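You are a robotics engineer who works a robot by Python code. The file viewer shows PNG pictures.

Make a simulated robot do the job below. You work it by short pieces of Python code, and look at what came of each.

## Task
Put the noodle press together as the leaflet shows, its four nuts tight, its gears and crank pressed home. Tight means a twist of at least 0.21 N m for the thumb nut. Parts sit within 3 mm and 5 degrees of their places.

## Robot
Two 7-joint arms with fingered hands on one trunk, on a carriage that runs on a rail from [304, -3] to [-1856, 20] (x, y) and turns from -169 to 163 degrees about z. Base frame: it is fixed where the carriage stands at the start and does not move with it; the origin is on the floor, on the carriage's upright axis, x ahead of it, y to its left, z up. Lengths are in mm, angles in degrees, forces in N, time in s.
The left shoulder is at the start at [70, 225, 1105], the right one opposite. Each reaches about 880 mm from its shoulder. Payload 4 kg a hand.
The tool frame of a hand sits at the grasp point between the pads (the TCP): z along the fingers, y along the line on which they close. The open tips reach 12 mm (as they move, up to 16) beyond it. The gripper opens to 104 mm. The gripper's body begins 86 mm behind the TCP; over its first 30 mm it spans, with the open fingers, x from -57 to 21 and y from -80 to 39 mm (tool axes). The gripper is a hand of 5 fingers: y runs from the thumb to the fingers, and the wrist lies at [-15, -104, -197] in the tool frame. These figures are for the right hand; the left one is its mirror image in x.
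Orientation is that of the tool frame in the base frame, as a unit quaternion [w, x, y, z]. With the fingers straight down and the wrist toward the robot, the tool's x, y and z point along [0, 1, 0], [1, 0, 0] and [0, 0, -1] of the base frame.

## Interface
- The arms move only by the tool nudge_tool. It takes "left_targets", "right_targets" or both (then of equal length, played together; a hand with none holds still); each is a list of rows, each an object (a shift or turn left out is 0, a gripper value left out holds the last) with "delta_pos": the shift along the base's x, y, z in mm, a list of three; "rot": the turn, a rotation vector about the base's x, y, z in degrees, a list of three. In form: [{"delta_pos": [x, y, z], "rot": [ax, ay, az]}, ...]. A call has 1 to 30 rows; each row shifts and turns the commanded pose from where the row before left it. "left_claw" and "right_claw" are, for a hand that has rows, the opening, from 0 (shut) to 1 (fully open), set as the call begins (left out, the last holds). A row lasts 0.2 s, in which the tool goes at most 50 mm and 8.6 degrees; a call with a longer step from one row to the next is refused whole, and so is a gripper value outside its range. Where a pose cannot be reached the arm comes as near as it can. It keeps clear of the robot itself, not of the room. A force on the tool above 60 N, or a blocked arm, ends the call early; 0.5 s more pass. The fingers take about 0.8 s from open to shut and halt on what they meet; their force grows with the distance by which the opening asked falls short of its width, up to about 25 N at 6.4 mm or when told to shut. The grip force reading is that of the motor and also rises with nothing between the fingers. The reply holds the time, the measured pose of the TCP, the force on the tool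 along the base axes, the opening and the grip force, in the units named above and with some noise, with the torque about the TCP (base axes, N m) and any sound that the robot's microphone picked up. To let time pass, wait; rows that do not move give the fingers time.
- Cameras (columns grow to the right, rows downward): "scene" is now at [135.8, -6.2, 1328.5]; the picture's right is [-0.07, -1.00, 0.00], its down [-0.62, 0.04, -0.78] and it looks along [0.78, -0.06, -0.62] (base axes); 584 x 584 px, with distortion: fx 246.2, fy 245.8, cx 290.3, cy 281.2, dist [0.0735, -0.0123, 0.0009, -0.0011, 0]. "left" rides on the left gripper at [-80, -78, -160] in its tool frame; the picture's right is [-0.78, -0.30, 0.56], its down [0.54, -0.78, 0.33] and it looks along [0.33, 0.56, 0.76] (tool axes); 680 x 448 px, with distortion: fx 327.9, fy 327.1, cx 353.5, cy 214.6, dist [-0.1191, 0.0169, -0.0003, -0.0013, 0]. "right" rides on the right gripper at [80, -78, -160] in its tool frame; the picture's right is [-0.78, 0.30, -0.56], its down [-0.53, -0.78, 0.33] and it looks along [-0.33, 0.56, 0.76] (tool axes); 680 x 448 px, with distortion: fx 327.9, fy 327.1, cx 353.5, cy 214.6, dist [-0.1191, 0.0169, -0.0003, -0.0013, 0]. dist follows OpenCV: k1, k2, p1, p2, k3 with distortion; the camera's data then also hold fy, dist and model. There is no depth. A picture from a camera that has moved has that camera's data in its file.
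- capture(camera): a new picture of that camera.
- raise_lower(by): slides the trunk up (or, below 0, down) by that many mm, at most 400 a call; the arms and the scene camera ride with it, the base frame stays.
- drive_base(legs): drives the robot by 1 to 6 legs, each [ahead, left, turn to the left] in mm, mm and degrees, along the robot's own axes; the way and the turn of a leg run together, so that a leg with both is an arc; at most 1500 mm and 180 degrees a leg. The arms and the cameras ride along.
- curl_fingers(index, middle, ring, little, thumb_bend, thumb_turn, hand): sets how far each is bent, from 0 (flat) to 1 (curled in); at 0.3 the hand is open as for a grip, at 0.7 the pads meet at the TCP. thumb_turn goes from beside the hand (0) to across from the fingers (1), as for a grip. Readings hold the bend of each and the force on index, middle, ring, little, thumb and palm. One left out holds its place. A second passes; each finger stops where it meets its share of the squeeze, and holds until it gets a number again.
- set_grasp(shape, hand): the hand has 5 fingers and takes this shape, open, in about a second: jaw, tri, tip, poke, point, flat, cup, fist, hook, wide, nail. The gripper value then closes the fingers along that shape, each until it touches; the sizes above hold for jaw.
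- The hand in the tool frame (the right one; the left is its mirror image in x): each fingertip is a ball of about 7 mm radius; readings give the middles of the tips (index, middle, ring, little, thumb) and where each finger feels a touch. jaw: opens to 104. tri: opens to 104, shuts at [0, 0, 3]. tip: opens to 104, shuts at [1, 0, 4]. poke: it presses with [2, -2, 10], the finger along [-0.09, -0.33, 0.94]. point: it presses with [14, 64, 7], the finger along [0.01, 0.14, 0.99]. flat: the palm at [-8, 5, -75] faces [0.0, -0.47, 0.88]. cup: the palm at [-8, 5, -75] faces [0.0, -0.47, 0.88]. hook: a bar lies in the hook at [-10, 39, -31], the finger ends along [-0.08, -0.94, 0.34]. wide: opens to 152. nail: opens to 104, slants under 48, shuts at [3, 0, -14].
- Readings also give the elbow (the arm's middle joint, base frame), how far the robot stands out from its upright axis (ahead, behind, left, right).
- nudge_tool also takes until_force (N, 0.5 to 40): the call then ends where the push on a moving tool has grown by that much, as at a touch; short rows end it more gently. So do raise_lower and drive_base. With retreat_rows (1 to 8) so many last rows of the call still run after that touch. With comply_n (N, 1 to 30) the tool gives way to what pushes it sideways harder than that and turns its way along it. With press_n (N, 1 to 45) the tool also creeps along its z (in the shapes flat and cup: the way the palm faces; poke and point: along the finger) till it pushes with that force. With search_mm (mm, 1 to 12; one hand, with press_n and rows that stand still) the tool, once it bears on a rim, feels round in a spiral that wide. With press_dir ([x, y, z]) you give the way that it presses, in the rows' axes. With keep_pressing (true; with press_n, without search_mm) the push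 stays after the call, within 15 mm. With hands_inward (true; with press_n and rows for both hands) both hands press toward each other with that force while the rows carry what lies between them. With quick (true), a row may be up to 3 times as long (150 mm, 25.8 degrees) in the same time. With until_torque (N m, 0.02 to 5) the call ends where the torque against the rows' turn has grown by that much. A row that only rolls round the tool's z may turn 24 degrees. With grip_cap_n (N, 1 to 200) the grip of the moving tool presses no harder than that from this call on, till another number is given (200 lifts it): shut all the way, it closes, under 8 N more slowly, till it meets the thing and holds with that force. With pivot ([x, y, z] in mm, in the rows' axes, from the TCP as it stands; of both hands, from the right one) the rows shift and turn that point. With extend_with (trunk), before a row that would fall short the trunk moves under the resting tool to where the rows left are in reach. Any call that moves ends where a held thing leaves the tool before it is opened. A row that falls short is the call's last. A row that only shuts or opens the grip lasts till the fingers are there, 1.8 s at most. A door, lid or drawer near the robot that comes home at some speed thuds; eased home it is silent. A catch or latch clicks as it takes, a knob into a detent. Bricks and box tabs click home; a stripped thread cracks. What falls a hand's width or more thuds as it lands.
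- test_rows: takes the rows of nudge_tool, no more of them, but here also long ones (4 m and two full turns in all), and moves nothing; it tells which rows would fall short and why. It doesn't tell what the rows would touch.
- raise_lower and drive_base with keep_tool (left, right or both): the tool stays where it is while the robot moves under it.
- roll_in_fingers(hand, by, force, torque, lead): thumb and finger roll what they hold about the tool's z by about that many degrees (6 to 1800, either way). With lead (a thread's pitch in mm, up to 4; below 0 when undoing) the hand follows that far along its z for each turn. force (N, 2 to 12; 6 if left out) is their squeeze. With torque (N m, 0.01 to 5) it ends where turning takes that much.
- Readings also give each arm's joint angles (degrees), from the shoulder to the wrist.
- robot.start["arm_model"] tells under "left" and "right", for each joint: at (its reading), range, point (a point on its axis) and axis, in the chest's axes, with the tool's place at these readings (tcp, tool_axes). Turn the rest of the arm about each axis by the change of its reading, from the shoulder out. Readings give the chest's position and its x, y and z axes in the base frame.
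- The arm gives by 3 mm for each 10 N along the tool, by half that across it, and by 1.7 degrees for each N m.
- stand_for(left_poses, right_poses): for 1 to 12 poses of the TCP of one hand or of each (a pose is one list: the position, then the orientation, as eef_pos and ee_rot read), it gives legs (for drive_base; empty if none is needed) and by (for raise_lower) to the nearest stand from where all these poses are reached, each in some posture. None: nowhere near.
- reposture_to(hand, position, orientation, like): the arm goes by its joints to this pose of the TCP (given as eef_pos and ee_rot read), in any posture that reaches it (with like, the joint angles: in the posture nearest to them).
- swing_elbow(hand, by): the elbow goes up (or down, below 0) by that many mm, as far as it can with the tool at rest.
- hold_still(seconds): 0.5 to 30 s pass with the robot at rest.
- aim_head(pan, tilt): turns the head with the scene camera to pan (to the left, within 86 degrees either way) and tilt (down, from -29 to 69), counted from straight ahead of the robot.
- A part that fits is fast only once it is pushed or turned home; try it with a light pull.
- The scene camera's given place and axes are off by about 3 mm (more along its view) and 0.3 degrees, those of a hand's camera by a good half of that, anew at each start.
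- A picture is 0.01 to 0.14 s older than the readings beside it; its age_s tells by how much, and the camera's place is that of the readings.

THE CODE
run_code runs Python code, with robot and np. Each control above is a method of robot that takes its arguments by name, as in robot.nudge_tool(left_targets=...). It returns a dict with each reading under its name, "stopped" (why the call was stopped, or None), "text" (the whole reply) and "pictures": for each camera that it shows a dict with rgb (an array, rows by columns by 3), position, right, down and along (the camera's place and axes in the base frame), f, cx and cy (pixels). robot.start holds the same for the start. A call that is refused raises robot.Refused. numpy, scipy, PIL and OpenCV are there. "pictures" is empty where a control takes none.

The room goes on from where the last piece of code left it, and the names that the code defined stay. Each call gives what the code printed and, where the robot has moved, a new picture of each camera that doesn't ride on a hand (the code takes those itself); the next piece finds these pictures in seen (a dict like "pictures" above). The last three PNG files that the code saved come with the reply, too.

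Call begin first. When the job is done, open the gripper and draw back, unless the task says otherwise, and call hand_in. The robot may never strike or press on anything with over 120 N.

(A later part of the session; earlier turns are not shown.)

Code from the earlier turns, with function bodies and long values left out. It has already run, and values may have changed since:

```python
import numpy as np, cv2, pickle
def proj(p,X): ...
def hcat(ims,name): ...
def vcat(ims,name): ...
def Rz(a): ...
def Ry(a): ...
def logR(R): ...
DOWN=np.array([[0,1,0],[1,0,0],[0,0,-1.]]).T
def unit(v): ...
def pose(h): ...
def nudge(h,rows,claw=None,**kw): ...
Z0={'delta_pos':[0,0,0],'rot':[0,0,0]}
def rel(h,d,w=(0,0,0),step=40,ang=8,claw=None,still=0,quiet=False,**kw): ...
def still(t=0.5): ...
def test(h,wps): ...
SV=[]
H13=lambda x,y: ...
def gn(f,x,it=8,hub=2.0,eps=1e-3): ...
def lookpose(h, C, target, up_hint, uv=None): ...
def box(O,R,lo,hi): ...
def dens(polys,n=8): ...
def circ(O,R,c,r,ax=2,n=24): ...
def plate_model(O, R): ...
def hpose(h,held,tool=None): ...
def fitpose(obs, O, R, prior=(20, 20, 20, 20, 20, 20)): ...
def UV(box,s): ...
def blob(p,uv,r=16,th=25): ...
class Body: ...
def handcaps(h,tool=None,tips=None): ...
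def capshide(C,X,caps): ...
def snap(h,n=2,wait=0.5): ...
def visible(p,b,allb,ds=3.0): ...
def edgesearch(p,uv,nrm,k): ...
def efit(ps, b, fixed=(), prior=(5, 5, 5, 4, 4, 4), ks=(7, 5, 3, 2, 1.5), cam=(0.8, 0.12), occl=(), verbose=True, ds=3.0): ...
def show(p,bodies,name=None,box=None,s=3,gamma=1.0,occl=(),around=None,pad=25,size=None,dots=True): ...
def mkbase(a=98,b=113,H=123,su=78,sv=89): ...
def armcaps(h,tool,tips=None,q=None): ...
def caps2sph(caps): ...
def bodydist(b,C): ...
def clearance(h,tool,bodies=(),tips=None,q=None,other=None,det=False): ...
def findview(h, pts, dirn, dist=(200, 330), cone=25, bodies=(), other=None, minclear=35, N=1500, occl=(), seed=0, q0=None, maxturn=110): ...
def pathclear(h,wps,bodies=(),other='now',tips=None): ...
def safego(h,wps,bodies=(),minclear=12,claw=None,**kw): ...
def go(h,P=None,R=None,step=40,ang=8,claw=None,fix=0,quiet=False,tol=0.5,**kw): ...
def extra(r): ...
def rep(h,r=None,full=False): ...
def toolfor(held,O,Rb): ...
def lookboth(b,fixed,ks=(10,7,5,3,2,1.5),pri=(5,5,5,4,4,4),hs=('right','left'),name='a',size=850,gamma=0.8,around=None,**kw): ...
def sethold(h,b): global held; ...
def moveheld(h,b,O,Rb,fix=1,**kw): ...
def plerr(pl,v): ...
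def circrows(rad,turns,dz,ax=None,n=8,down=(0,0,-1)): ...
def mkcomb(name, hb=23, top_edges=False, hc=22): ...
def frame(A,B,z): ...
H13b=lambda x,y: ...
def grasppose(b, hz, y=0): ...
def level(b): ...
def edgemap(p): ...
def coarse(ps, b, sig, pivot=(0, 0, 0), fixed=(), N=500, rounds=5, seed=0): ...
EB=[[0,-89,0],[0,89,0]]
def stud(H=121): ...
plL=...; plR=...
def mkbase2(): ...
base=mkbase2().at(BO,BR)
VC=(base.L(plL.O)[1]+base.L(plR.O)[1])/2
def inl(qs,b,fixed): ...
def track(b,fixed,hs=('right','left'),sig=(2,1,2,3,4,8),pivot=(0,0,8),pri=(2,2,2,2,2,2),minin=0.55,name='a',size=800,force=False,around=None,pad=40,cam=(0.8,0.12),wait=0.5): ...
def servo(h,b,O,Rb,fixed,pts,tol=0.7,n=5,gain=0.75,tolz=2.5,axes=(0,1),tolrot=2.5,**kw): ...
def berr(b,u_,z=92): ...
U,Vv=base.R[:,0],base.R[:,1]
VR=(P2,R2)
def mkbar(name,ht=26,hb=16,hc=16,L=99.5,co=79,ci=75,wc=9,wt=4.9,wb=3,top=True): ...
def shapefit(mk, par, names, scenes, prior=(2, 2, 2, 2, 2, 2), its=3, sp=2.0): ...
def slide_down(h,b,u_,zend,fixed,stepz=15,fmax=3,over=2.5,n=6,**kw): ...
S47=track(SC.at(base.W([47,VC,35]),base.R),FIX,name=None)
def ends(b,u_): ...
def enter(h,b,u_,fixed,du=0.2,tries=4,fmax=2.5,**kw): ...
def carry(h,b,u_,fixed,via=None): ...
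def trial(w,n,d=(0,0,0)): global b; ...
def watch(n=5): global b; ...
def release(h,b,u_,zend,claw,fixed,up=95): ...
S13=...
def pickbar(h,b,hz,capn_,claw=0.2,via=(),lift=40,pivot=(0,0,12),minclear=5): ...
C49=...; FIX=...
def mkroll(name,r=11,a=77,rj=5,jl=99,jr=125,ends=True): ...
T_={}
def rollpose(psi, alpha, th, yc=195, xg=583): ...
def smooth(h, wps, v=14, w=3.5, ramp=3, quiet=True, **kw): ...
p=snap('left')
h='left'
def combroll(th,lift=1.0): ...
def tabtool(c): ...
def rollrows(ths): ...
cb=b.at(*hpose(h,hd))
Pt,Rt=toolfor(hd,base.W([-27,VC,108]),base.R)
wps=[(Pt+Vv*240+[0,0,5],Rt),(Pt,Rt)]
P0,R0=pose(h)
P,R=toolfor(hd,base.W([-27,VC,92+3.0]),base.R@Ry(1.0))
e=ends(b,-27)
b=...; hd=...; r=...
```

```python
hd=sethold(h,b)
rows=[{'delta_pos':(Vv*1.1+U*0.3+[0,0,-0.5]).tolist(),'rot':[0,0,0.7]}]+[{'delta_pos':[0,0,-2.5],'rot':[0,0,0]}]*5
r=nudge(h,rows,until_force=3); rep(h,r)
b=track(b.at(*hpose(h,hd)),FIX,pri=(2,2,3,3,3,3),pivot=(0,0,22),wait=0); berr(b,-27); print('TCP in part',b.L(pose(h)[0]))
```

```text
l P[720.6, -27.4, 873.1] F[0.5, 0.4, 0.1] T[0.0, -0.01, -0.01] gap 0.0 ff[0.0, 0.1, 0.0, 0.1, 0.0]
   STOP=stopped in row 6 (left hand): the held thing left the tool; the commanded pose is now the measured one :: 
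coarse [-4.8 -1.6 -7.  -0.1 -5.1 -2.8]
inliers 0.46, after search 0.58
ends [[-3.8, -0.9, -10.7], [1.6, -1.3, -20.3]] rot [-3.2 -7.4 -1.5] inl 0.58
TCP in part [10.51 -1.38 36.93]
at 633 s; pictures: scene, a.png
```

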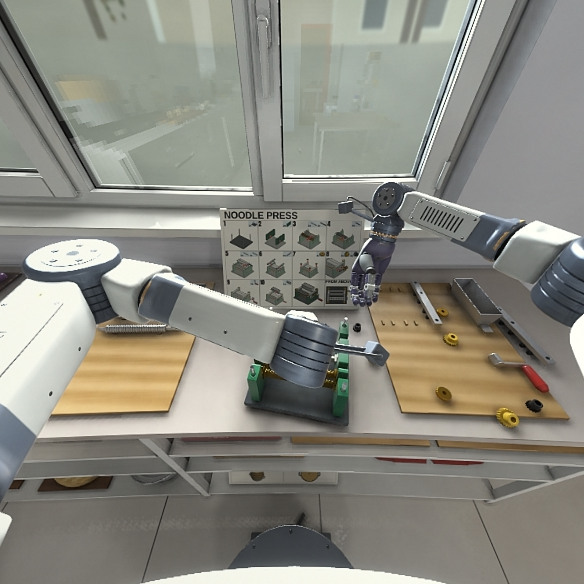

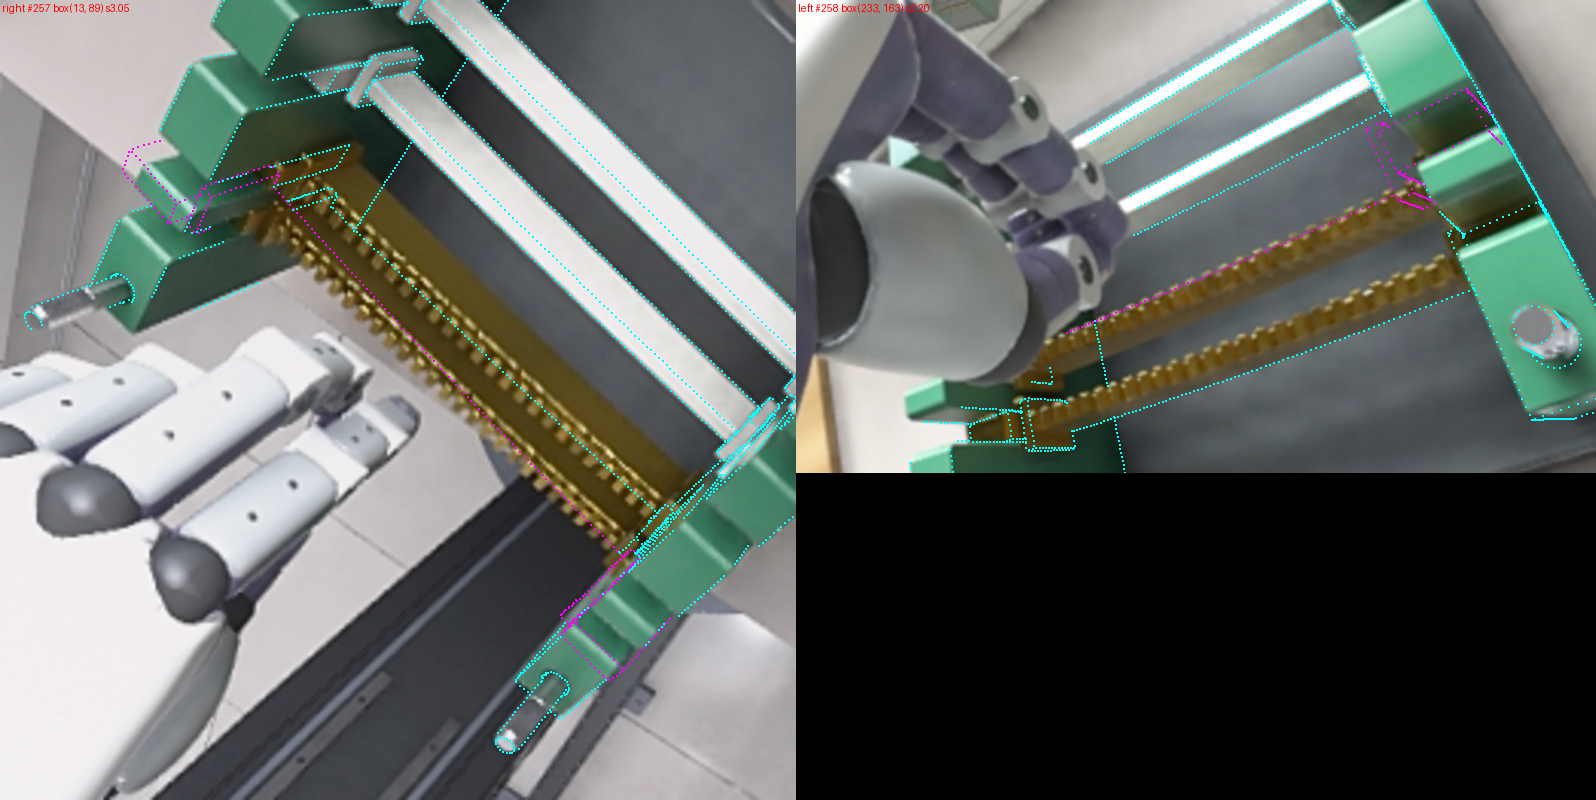

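```python
r=rel(h,[0,0,40],step=10,claw=0.3,quiet=True)
b=track(cb.at(base.W([-27,VC,35.5]),base.R),FIX,pri=(1,1,3,2,1,.5),size=900); berr(b,-27,35.5); berr(C49,-49,35.5)
```

```text
ends [[0.0, -0.6, 0.5], [-0.7, -0.6, 0.2]] rot [-0.1  0.1  0.3] inl 0.82
ends [[-0.1, -0.9, 0.3], [-0.4, -0.9, 0.4]] rot [ 0.  -0.2  0.1] inl 0.73
at 635 s; pictures: scene, a.png
```

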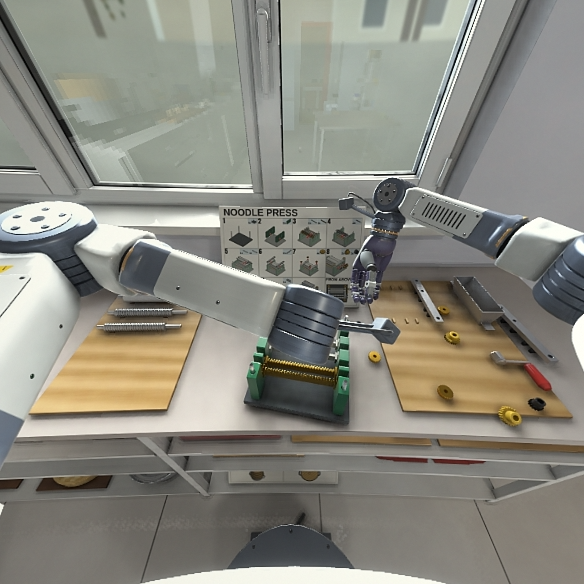

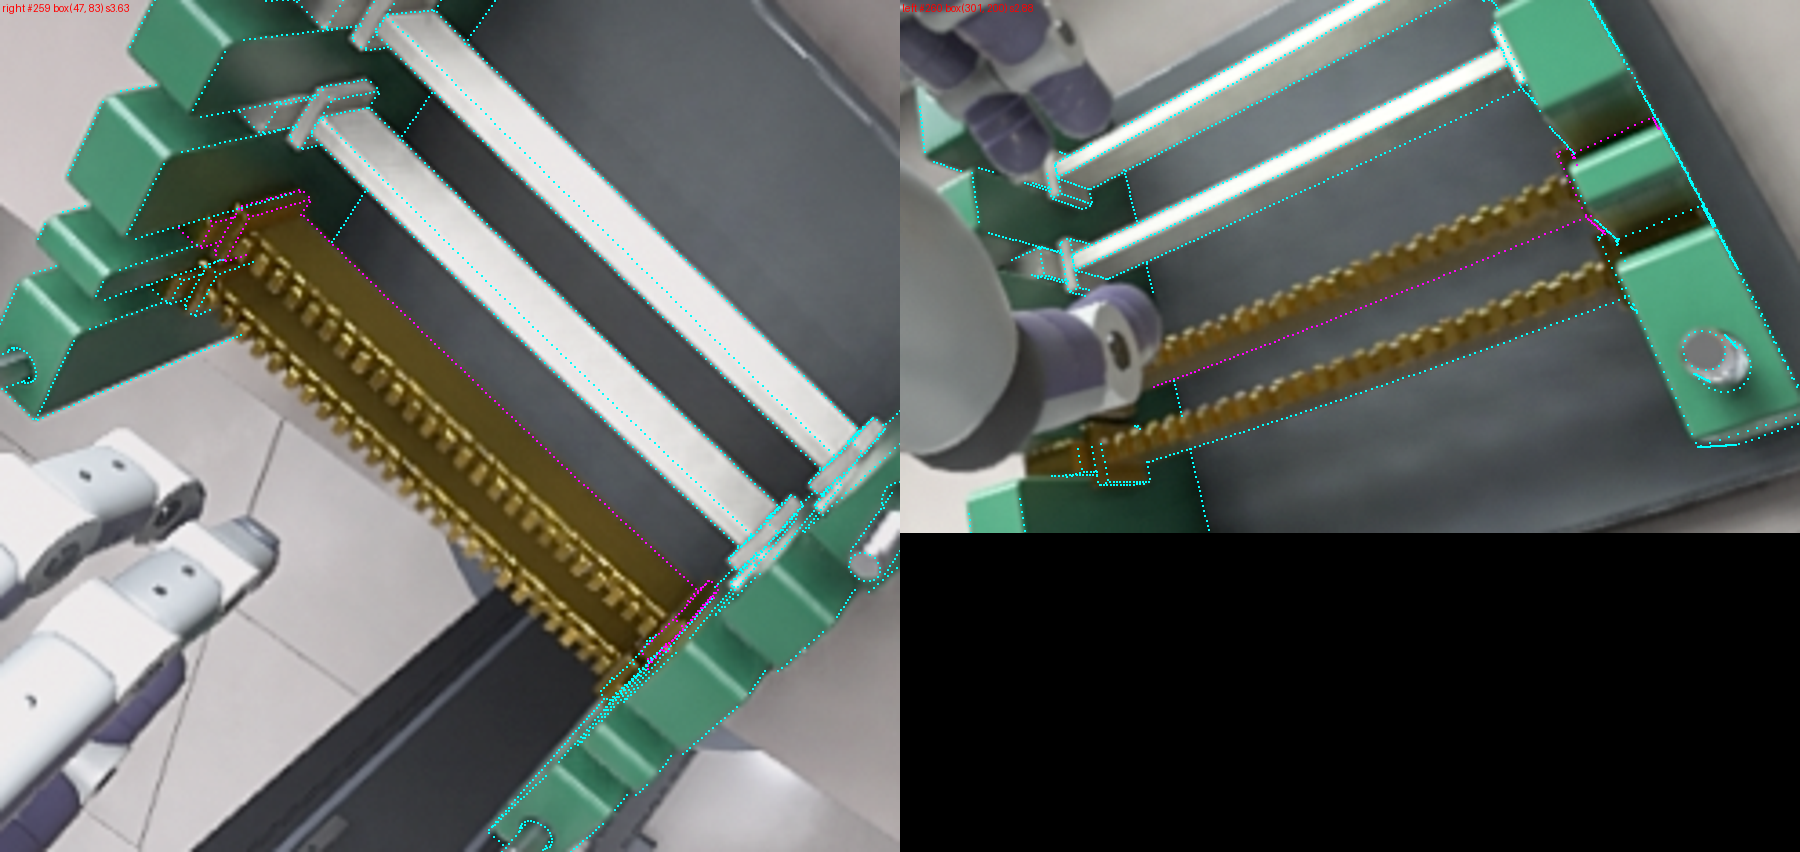

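```python
C27=b; FIX=[base,plL,plR,S47,S13,C49,C27]
print(T_)
def rollbody(name,L,Rr,**kw):
    L=np.array(L,float); Rr=np.array(Rr,float); m=mkroll(name,**kw); y=unit(L-Rr); x=unit(np.cross(y,[0,0,1.])); R=np.array([x,y,np.cross(x,y)]).T
    return m.at(L-y*kw['jl'],R)
K1=rollbody('cutter',(872,521.6,762),(868,301,762),r=10.5,a=79,rj=5,jl=99,jr=120)
K2=rollbody('cutter2',(924.8,521,762),(919,300,762),r=10.5,a=79,rj=5,jl=99,jr=120)
R1=rollbody('roller',(983.4,520.4,767.3),(978.8,300,767.3),r=16,a=79,rj=5,jl=99,jr=120)
R2=rollbody('roller2',(1045.9,519.4,767.3),(1040.8,277.5,767.3),r=16,a=79,rj=5,jl=99,jr=142)
P,R=pose(h)
safego(h,[(P+[0,150,20],R),([840,420,860],Rz(-1)@DOWN)],FIX,claw=0.42)
p=snap(h); show(p,[K1,K2,R1,R2],'a',size=1300,around=np.r_[K1.W([[0,99,0],[0,-120,0]]),R2.W([[0,99,0],[0,-142,0]])]); pk1=p
```

```text
{'c1': ((array([871.97, 521.57, 761.02]), array([0.68, 0.57, 0.41])), (array([868.  , 301.22, 762.21]), array([0.79, 1.53, 1.01]))), 'c2': ((array([924.79, 520.96, 760.98]), array([0.34, 0.07, 0.55])), (array([919.04, 300.26, 763.52]), array([1.59, 1.  , 0.96, 1.98]))), 'r1': ((array([983.38, 520.44, 766.63]), array([0.25, 0.13, 0.47])), (array([978.78, 299.92, 767.26]), array([1.  , 0.31, 0.56, 1.05]))), 'r2': ((array([1045.87,  519.39,  767.1 ]), array([0.52, 0.82, 0.44])), (array([1040.76,  277.51,  768.23]), array([0.25, 0.34])))}
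path {'base': 36.5} ikerr 3.8 q [ 89.  82. -97. 106.  69. -49.  32.]
Traceback (most recent call last):
  File "code126", line 11, in <module>
    safego(h,[(P+[0,150,20],R),([840,420,860],Rz(-1)@DOWN)],FIX,claw=0.42)
    ~~~~~~^^^^^^^^^^^^^^^^^^^^^^^^^^^^^^^^^^^^^^^^^^^^^^^^^^^^^^^^^^^^^^^^
AssertionError: path not clear
at 635 s; pictures: none, as the robot has not moved
```

```python
wps=[(P+[0,150,20],R),([840,420,860],Rz(-1)@DOWN)]
t=test(h,wps); print(t[:200])
if 'every row' in t:
    for w in wps: go(h,*w,claw=0.42,quiet=True)
    p=snap(h); show(p,[K1,K2,R1,R2],'a',size=1300,around=np.r_[K1.W([[0,99,0],[0,-120,0]]),R2.W([[0,99,0],[0,-142,0]])]); pk1=p
```

```text
every row is in reach
left fingertips at the last pose, as now bent (base frame): [[863.0, 411.0, 856.0], [863.0, 429.0, 856.0], [834.0, 446.0, 915.0], [833.0, 457.0, 922.0], [816.0, 421.0, 857.0]]
at 639 s; pictures: scene, a.png
```

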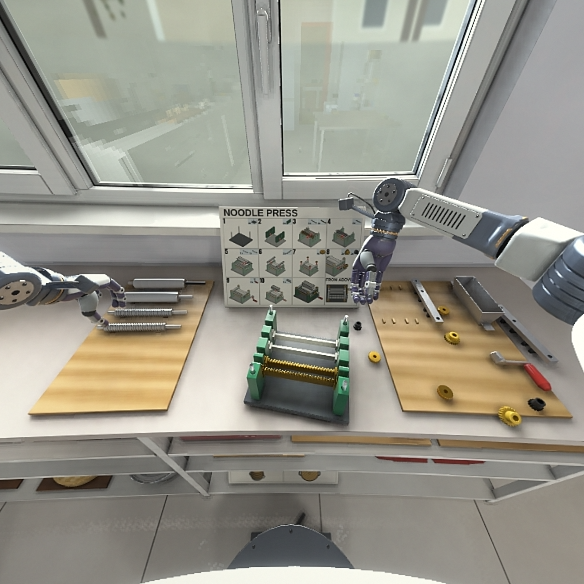

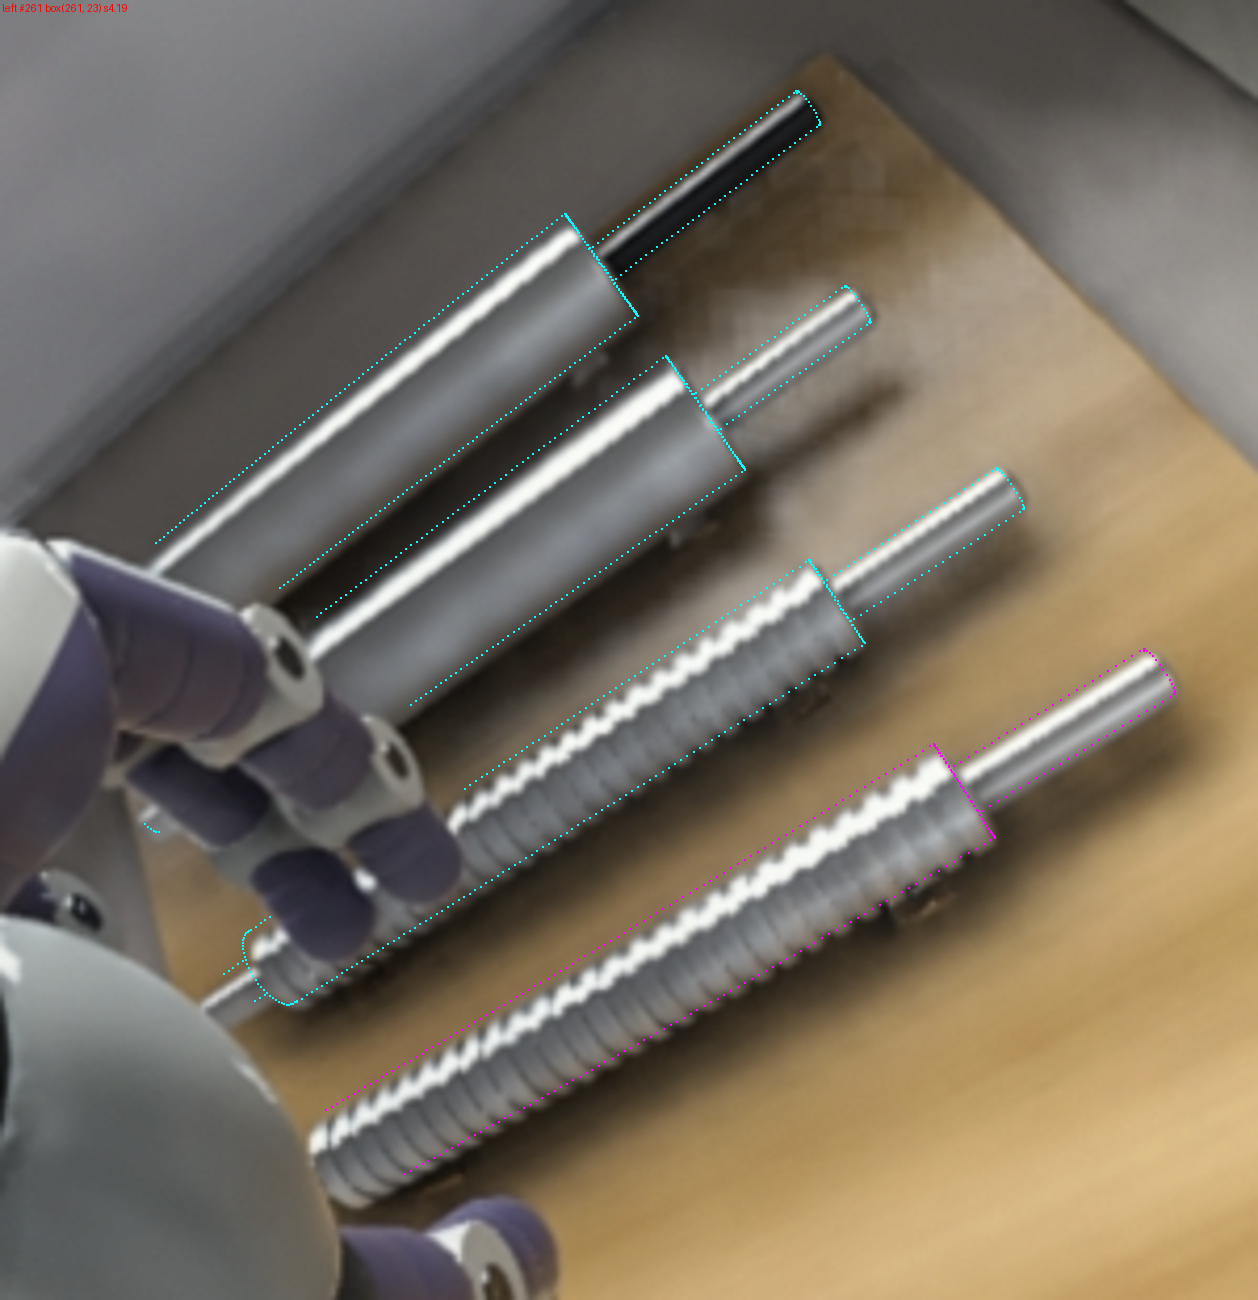

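```python
print(EB)
for nm,K in (('K1',K1),('K2',K2),('R1',R1),('R2',R2)):
    print(nm,[i for i in range(9,18) if ((lambda uv:((uv[:,0]>0)&(uv[:,0]<680)&(uv[:,1]>0)&(uv[:,1]<448)).all())(proj(SV[i],K.W([[0,99,0],[0,-120,0]]))))])
```

```text
[[0, -89, 0], [0, 89, 0]]
K1 [9, 11, 12, 14, 15, 17]
K2 [9, 11, 12, 14, 15, 17]
R1 [9, 10, 11, 12, 14, 15, 17]
R2 [10, 11, 12, 14, 15, 17]
at 639 s; pictures: none, as the robot has not moved
```

```python
def vs(ids): return [SV[i] for i in ids]+[pk1]
mkK=lambda **k: mkroll('cutter',**k)
parK,po=shapefit(mkK,dict(r=10.5,a=79,rj=5,jl=99,jr=120),['r','a','rj','jl','jr'],[[vs([9,11,12,14,15,17]),K1.O,K1.R,[K2]],[vs([9,11,12,14,15,17]),K2.O,K2.R,[K1,R1]]],prior=(2,2,2,1,.01,1))
K1=mkK(**parK).at(*po[0]); K2=mkK(**parK).at(*po[1]); K2.name='cutter2'
parR,po=shapefit(mkK,dict(r=16,a=79,rj=5,jl=99,jr=120),['r','a','rj','jl','jr'],[[vs([9,10,11,12,14,15,17]),R1.O,R1.R,[K2,R2]]],prior=(2,2,2,1,.01,1))
R1=mkK(**parR).at(*po[0]); R1.name='roller'
parR2,po=shapefit(mkK,dict(r=16,a=79,rj=5,jl=99,jr=142),['r','a','rj','jl','jr'],[[vs([10,11,12,14,15,17]),R2.O,R2.R,[R1]]],prior=(2,2,2,1,.01,1))
R2=mkK(**parR2).at(*po[0]); R2.name='roller2'
for K in (K1,K2,R1,R2): print(K.O,logR(K.R))
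ims=[show(SV[i],[K1,K2,R1,R2],size=750,around=np.r_[K1.W([[0,99,0],[0,-120,0]]),R2.W([[0,99,0],[0,-142,0]])],gamma=.8) for i in (11,12,14,15)]
vcat([hcat(ims[:2],None),hcat(ims[2:],None)],'a')
```

```text
{'r': 9.7, 'a': 77.4, 'rj': 3.6, 'jl': 100.9, 'jr': 119.1} inl 0.66
{'r': 15.9, 'a': 78.4, 'rj': 5.0, 'jl': 101.2, 'jr': 119.7} inl 0.71
{'r': 15.9, 'a': 78.5, 'rj': 4.6, 'jl': 101.8, 'jr': 142.4} inl 0.66
[868.97 421.   762.58] [-0.78  0.   -0.97]
[919.68 420.64 763.72] [ 0.42 -0.01 -0.17]
[981.48 419.86 765.58] [-0.27  0.   -0.79]
[1046.17  419.69  763.21] [-0.22  0.   -0.68]
at 639 s; pictures: a.png
```

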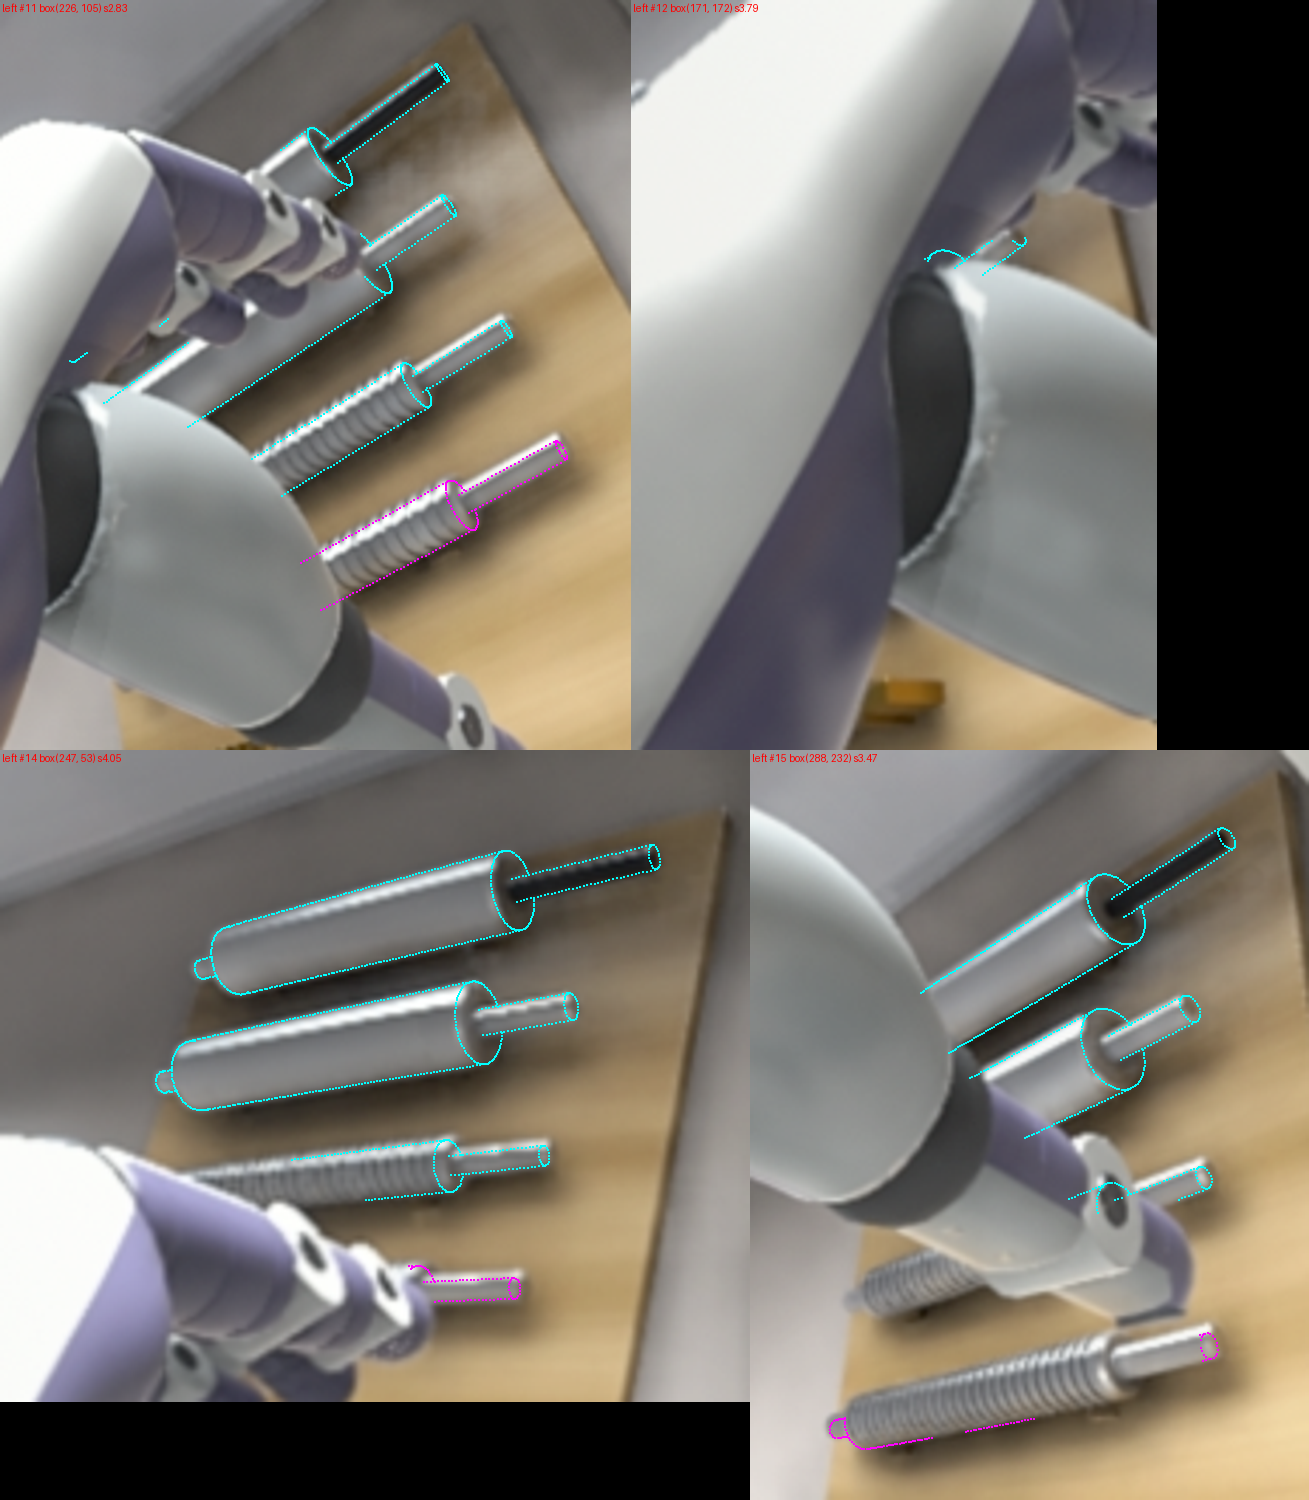

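```python
def mkK(name,r,jr=120): return mkroll(name,r=r,a=78.5,rj=5,jl=101,jr=jr)
K1=mkK('cutter',10.3).at([870,421.3,761.6],Rz(-1.0)); K2=mkK('cutter2',10.3).at([922,420.6,761.6],Rz(-1.3))
R1=mkK('roller',16).at([981.3,420,767],Rz(-1.1)); R2=mkK('roller2',16,142).at([1043.8,419.5,767],Rz(-1.1))
Pg,Rg=K1.W([0,-3,0.5]),K1.R@DOWN
go(h,Pg+[0,0,30],Rg,step=15,claw=0.36,quiet=True)
b=track(K1,[],hs=(h,),pri=(2,2,0.5,.1,.01,1),name='b',size=900); print(b.O,logR(b.R),'%.2f'%b.score,b.L(pose(h)[0]))
```

```text
[870.47 422.53 761.63] [ 0.   -0.   -0.84] 0.90 [ 1.6  -5.21 31.87]
at 641 s; pictures: scene, b.png
```

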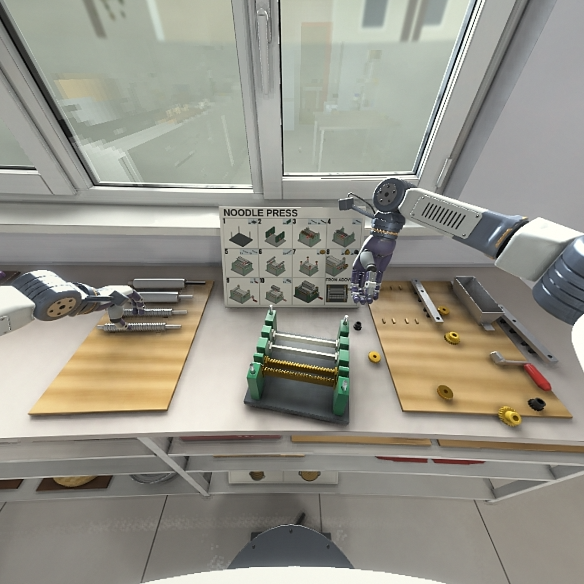

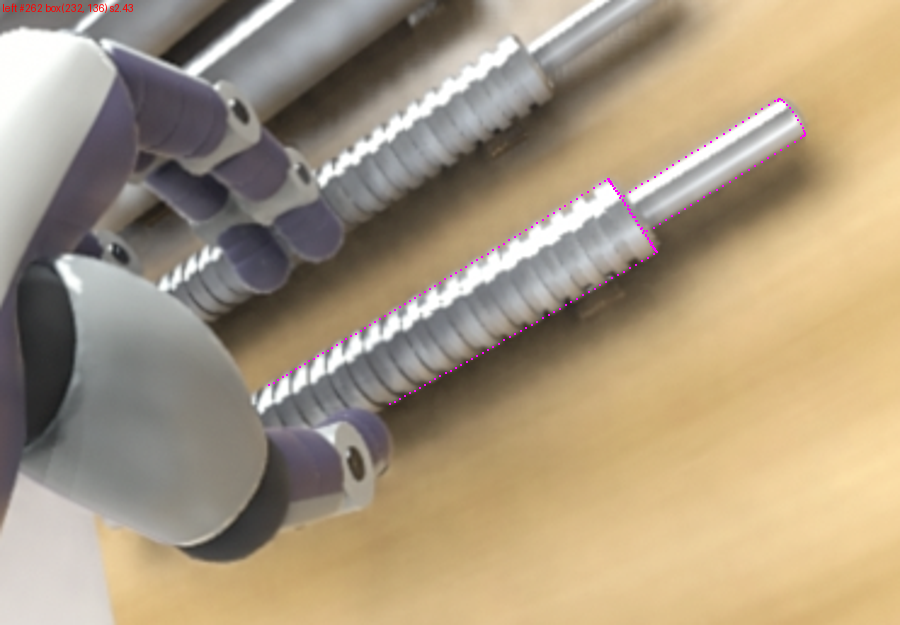

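```python
K1=level(b); Pg,Rg=K1.W([0,-3,0.5]),K1.R@DOWN
go(h,Pg+[0,0,10],Rg,step=6,quiet=True,until_force=4)
r=go(h,Pg-[0,0,0.5],Rg,step=2,until_force=3)
r=nudge(h,[Z0]*4,claw=0,grip_cap_n=24); rep(h,r,True)
hd=sethold(h,K1); r=rel(h,[0,0,25],step=4,still=2)
b=track(K1.at(*hpose(h,hd)),[],hs=(h,),pri=(1,2,2,3,.01,3),size=900); print('TCP in part',b.L(pose(h)[0]),logR(b.R),'%.2f'%b.score)
still(3)
b=track(b,[],hs=(h,),pri=(1,2,2,3,.01,3),size=900,name='b'); print('TCP in part',b.L(pose(h)[0]),logR(b.R),'%.2f'%b.score); rep(h,full=True)
```

```text
l P[870.4, 418.8, 767.6] F[-0.8, 0.1, 1.0] T[0.02, -0.07, 0.0] gap 37.9 ff[0.1, 1.4, 0.0, 0.1, 0.0]
   STOP=stopped in row 4 (left hand) by asked force :: 
l P[870.3, 419.8, 765.8] F[0.5, -0.9, -0.7] T[0.0, 0.02, -0.02] gap 14.6 ff[10.2, 11.6, 0.0, 0.0, 22.2]
   j[76.1, 73.2, -97.3, 95.5, 60.5, -37.6, 37.6] z[-0.001, 0.001, -1.0] y[1.0, -0.014, -0.001] elbow[485.3, 539.6, 1073.7]
   tips[[-8.4, 13.9, 3.7], [7.4, 14.4, 3.9], [25.4, -7.1, -63.4], [35.9, -8.2, -68.0], [0.1, -14.2, 2.2]]
l P[870.5, 420.2, 792.7] F[0.0, 0.4, -4.4] T[-0.01, -0.02, -0.01] gap 14.4 ff[9.3, 10.8, 0.0, 0.0, 21.2]
TCP in part [ 0.18 -2.77  5.23] [ 0.84 -0.01 -0.46] 0.83
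TCP in part [ 0.12 -2.76  5.4 ] [ 0.89 -0.01 -0.4 ] 0.84
l P[870.5, 420.3, 792.5] F[-0.5, 0.2, -3.6] T[0.02, -0.01, -0.02] gap 14.4 ff[9.3, 10.8, 0.0, 0.0, 21.3]
   j[78.2, 74.7, -95.6, 97.4, 63.1, -41.0, 35.4] z[-0.001, 0.001, -1.0] y[1.0, -0.014, -0.001] elbow[476.6, 544.0, 1082.2]
   tips[[-8.4, 13.9, 3.7], [7.4, 14.4, 3.9], [24.9, -4.4, -64.4], [36.8, -6.5, -71.5], [0.1, -14.2, 2.2]]
at 652 s; pictures: scene, a.png, b.png
```

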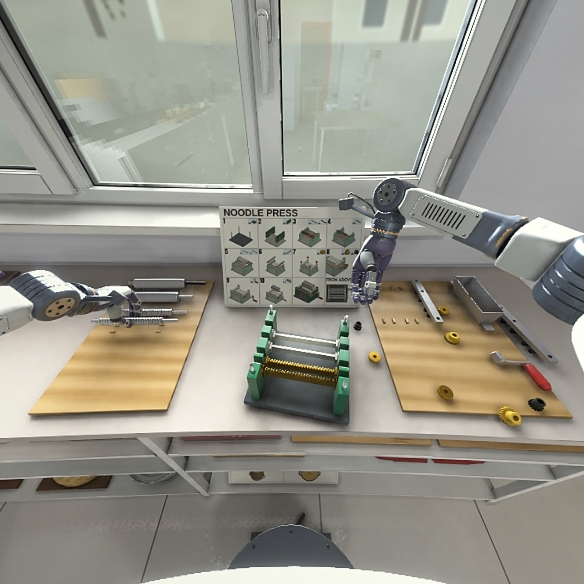

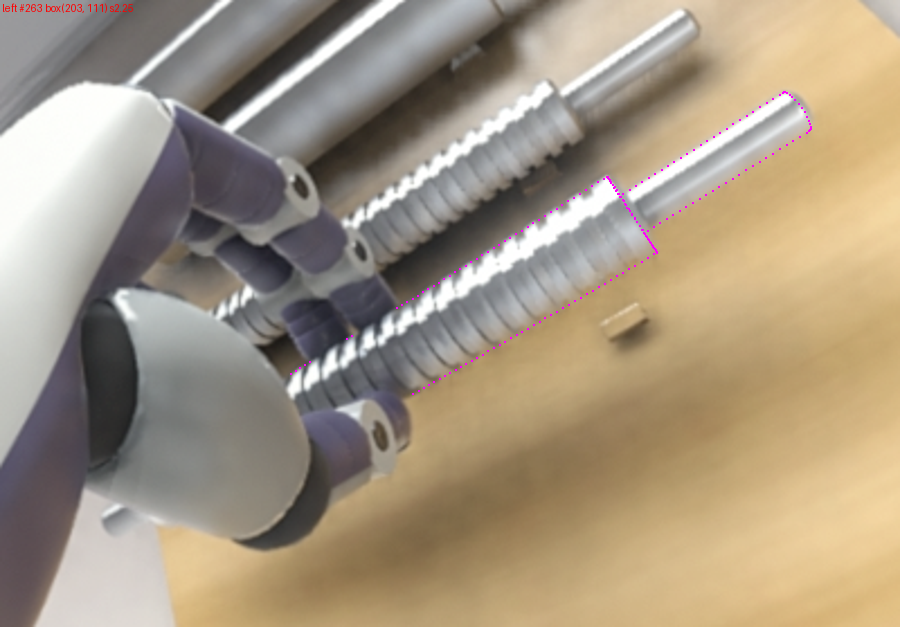

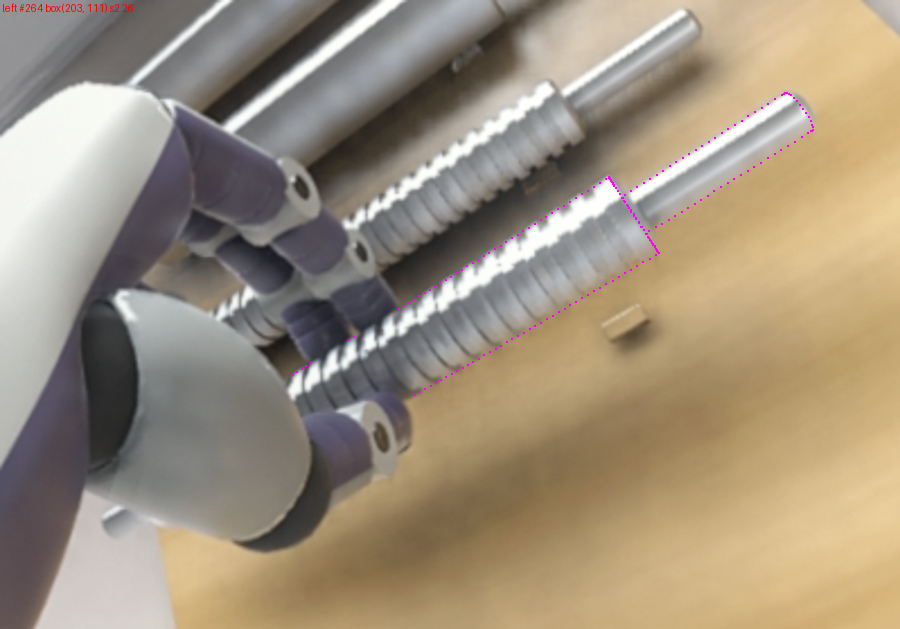

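```python
r=rel(h,[0,0,-20],step=4,quiet=True)
r=rel(h,[0,0,-10],step=1.5,until_force=3.5)
r=nudge(h,[Z0]*3,claw=0.24); rep(h,r)
P,R=pose(h)
r=go(h,[K1.O[0],P[1],761.0],R,step=1.5,until_force=3.5)
r=nudge(h,[Z0]*4,claw=0,grip_cap_n=24); rep(h,r,True)
hd=sethold(h,K1); r=rel(h,[0,0,25],step=4,still=2)
b=track(K1.at(*hpose(h,hd)),[],hs=(h,),pri=(1,2,2,3,.01,3),size=900); print('TCP in part',b.L(pose(h)[0]),logR(b.R),'%.2f'%b.score)
```

```text
l P[871.1, 418.8, 767.0] F[2.6, -0.5, -2.0] T[0.04, 0.0, 0.02] gap 13.9 ff[11.4, 11.6, 0.0, 0.1, 21.6]
   STOP=stopped in row 6 (left hand) by asked force :: 
l P[869.9, 419.9, 767.4] F[-0.1, -0.6, -0.5] T[0.0, -0.05, 0.02] gap 22.5 ff[0.1, 0.0, 0.0, 0.0, 0.0]
l P[870.3, 419.3, 763.3] F[-0.2, 0.6, 2.4] T[-0.03, 0.07, -0.01] gap 22.2 ff[0.0, 0.1, 0.0, 0.0, 3.3]
l P[870.4, 419.1, 762.9] F[-0.8, -0.7, 2.8] T[0.0, 0.06, 0.03] gap 11.7 ff[13.7, 14.1, 0.0, 0.0, 27.8]
   j[74.6, 73.1, -96.2, 95.3, 60.1, -37.2, 37.7] z[-0.001, 0.001, -1.0] y[1.0, -0.014, -0.001] elbow[485.0, 539.4, 1070.4]
   tips[[-9.2, 15.9, 4.1], [8.8, 15.2, 4.2], [24.9, -6.7, -62.7], [36.5, -7.2, -70.0], [-0.4, -14.5, 3.0]]
l P[871.0, 417.6, 785.0] F[0.1, -1.3, -3.1] T[0.01, -0.02, 0.01] gap 11.6 ff[12.0, 12.2, 0.0, 0.0, 23.8]
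TCP in part [-0.89 -3.62 -0.97] [ 0.36 -0.   -0.98] 0.91
at 662 s; pictures: scene, a.png
```

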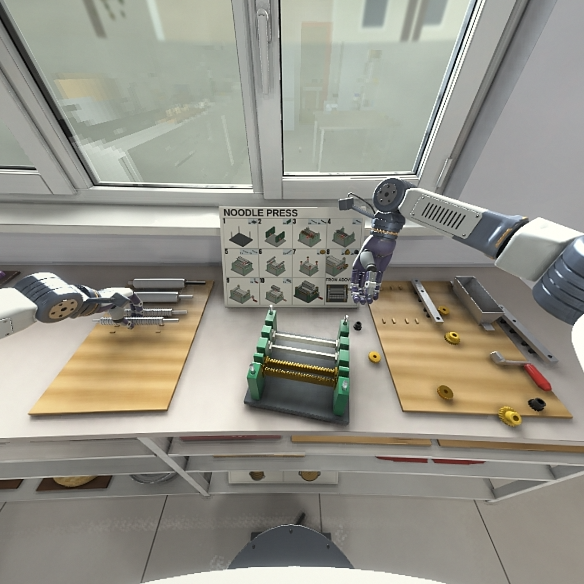

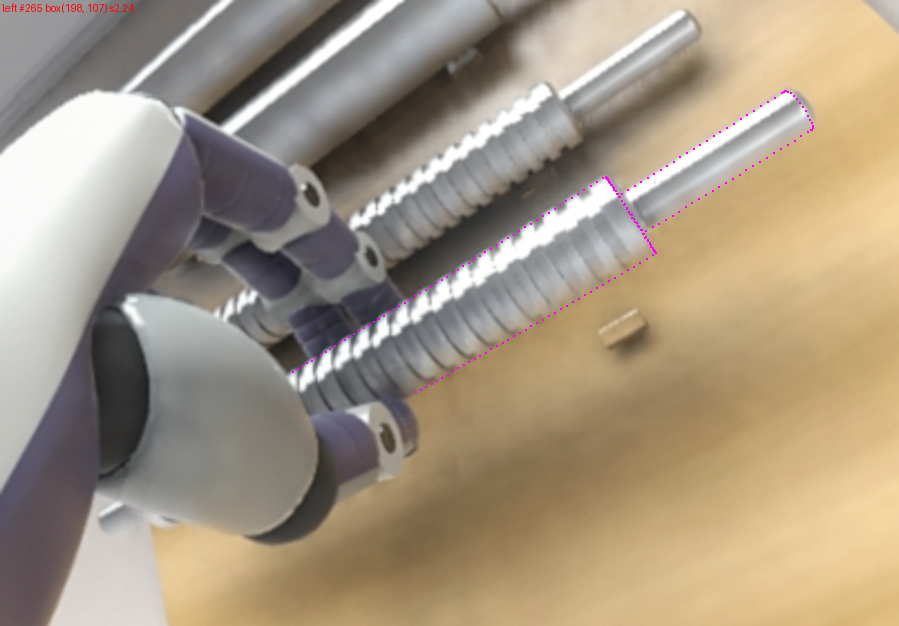

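```python
def carry2(h,b,u_,fixed,zc,zhi=150,via=(),pri=(2,2,2,3,.01,3)):
    hd=sethold(h,b); Pt,Rt=toolfor(hd,base.W([u_,VC,zc]),base.R@b.R.T@level(b).R@level(b).R.T@b.R)
    P,R=pose(h); Ph=Pt+[0,0,zhi-zc]
    wps=list(via)+[(Ph+Vv*260,Rt),(Ph,Rt),(Pt,Rt)]
    c,e=pathclear(h,wps,fixed); assert c>-5
    r=smooth(h,wps,v=16,w=3); rep(h,r)
    b=track(b.at(*hpose(h,hd)),fixed,pri=pri,pivot=(0,0,0),sig=(2,2,2,3,.01,3)); berr(b,u_,69.5); print('TCP in part',b.L(pose(h)[0])); return b
K1=b
b=carry2(h,K1,-49,FIX,115,via=[(pose(h)[0]+[-10,0,40],pose(h)[1])])
```

```text
path {'room': 50.2, 'leftparts': 6.2, 'base': 20.2, 'plate': 44.2, 'comb': 44.5} ikerr 0.0 q [ 85.  20. -93. 131.  47. -96. 100.]
l P[692.5, -27.2, 872.6] F[-0.3, 0.3, -3.2] T[0.02, 0.02, -0.01] gap 10.9 ff[11.5, 13.2, 0.0, 0.0, 24.2]
ends [[-1.7, -2.6, 42.4], [0.3, -2.7, 43.4]] rot [ 0.3 -0.1 -0.7] inl 0.85
TCP in part [-0.27 -2.99  1.51]
at 674 s; pictures: scene, a.png
```

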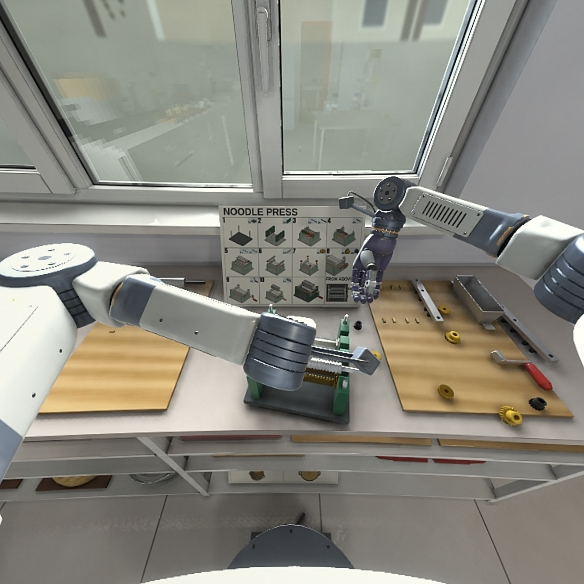

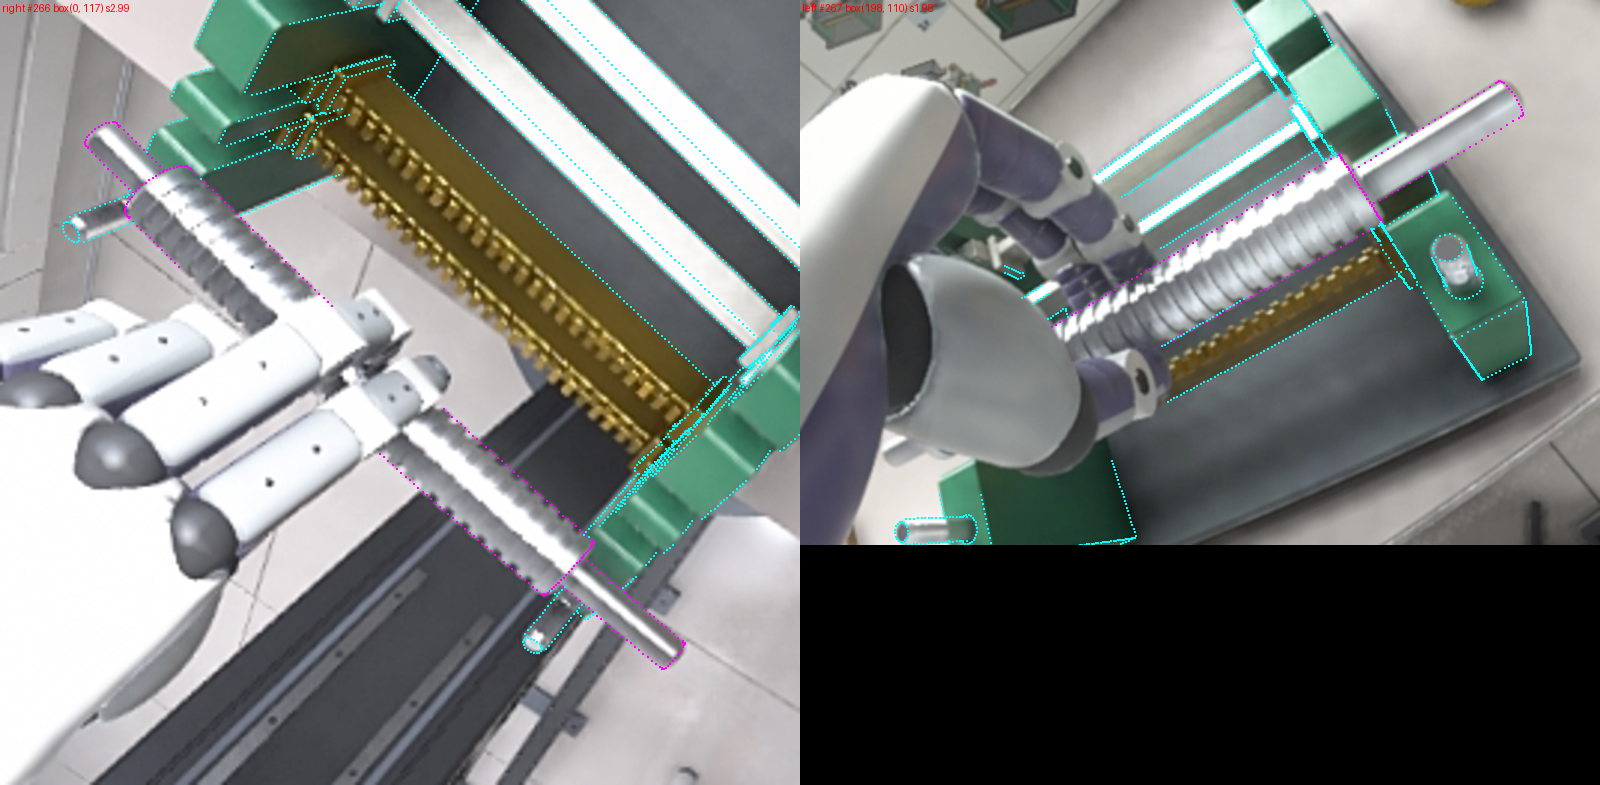

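```python
kw=dict(pri=(2,2,2,3,.01,3),pivot=(0,0,0),sig=(2,2,2,3,.01,3))
def nospin(b): # remove spin about own axis
    y=b.R[:,1]; x=unit(np.cross(y,[0,0,1.])); o=b.at(b.O,np.array([x,y,np.cross(x,y)]).T); return o
b=servo(h,nospin(b),base.W([-49,VC-0.2,106.5]),base.R,FIX,EB,tol=0.7,n=4,**kw)
print(b.ok); berr(b,-49,69.5)
if np.abs(ends(b,-49)[:,:2]).max()<1.1:
    hd=sethold(h,b); r=rel(h,[0,0,-18],step=2.5,until_force=3)
    b=track(b.at(*hpose(h,hd)),FIX,**kw); berr(b,-49,69.5); print('TCP in part',b.L(pose(h)[0]))
```

```text
cmd [ 1.1  2.  -5.3] [-0.3  0.1  0.6] err [[-0.1, -0.1, 0.2], [0.2, -0.1, 1.0]] rot [ 0.2  0.1 -0.1] inl 0.85 F [ 0.2 -0.4 -2.6]
True
ends [[-0.1, -0.3, 37.2], [0.2, -0.3, 38.0]] rot [ 0.2  0.1 -0.1] inl 0.85
l P[693.4, -23.7, 848.3] F[-1.2, -0.1, -4.0] T[-0.01, -0.01, -0.01] gap 10.9 ff[11.7, 12.4, 0.0, 0.1, 23.9]
ends [[-0.4, 0.1, 17.7], [0.3, 0.1, 21.1]] rot [ 1.1  0.2 -0.2] inl 0.69
TCP in part [-0.76 -2.36  1.04]
at 678 s; pictures: scene, a.png
```

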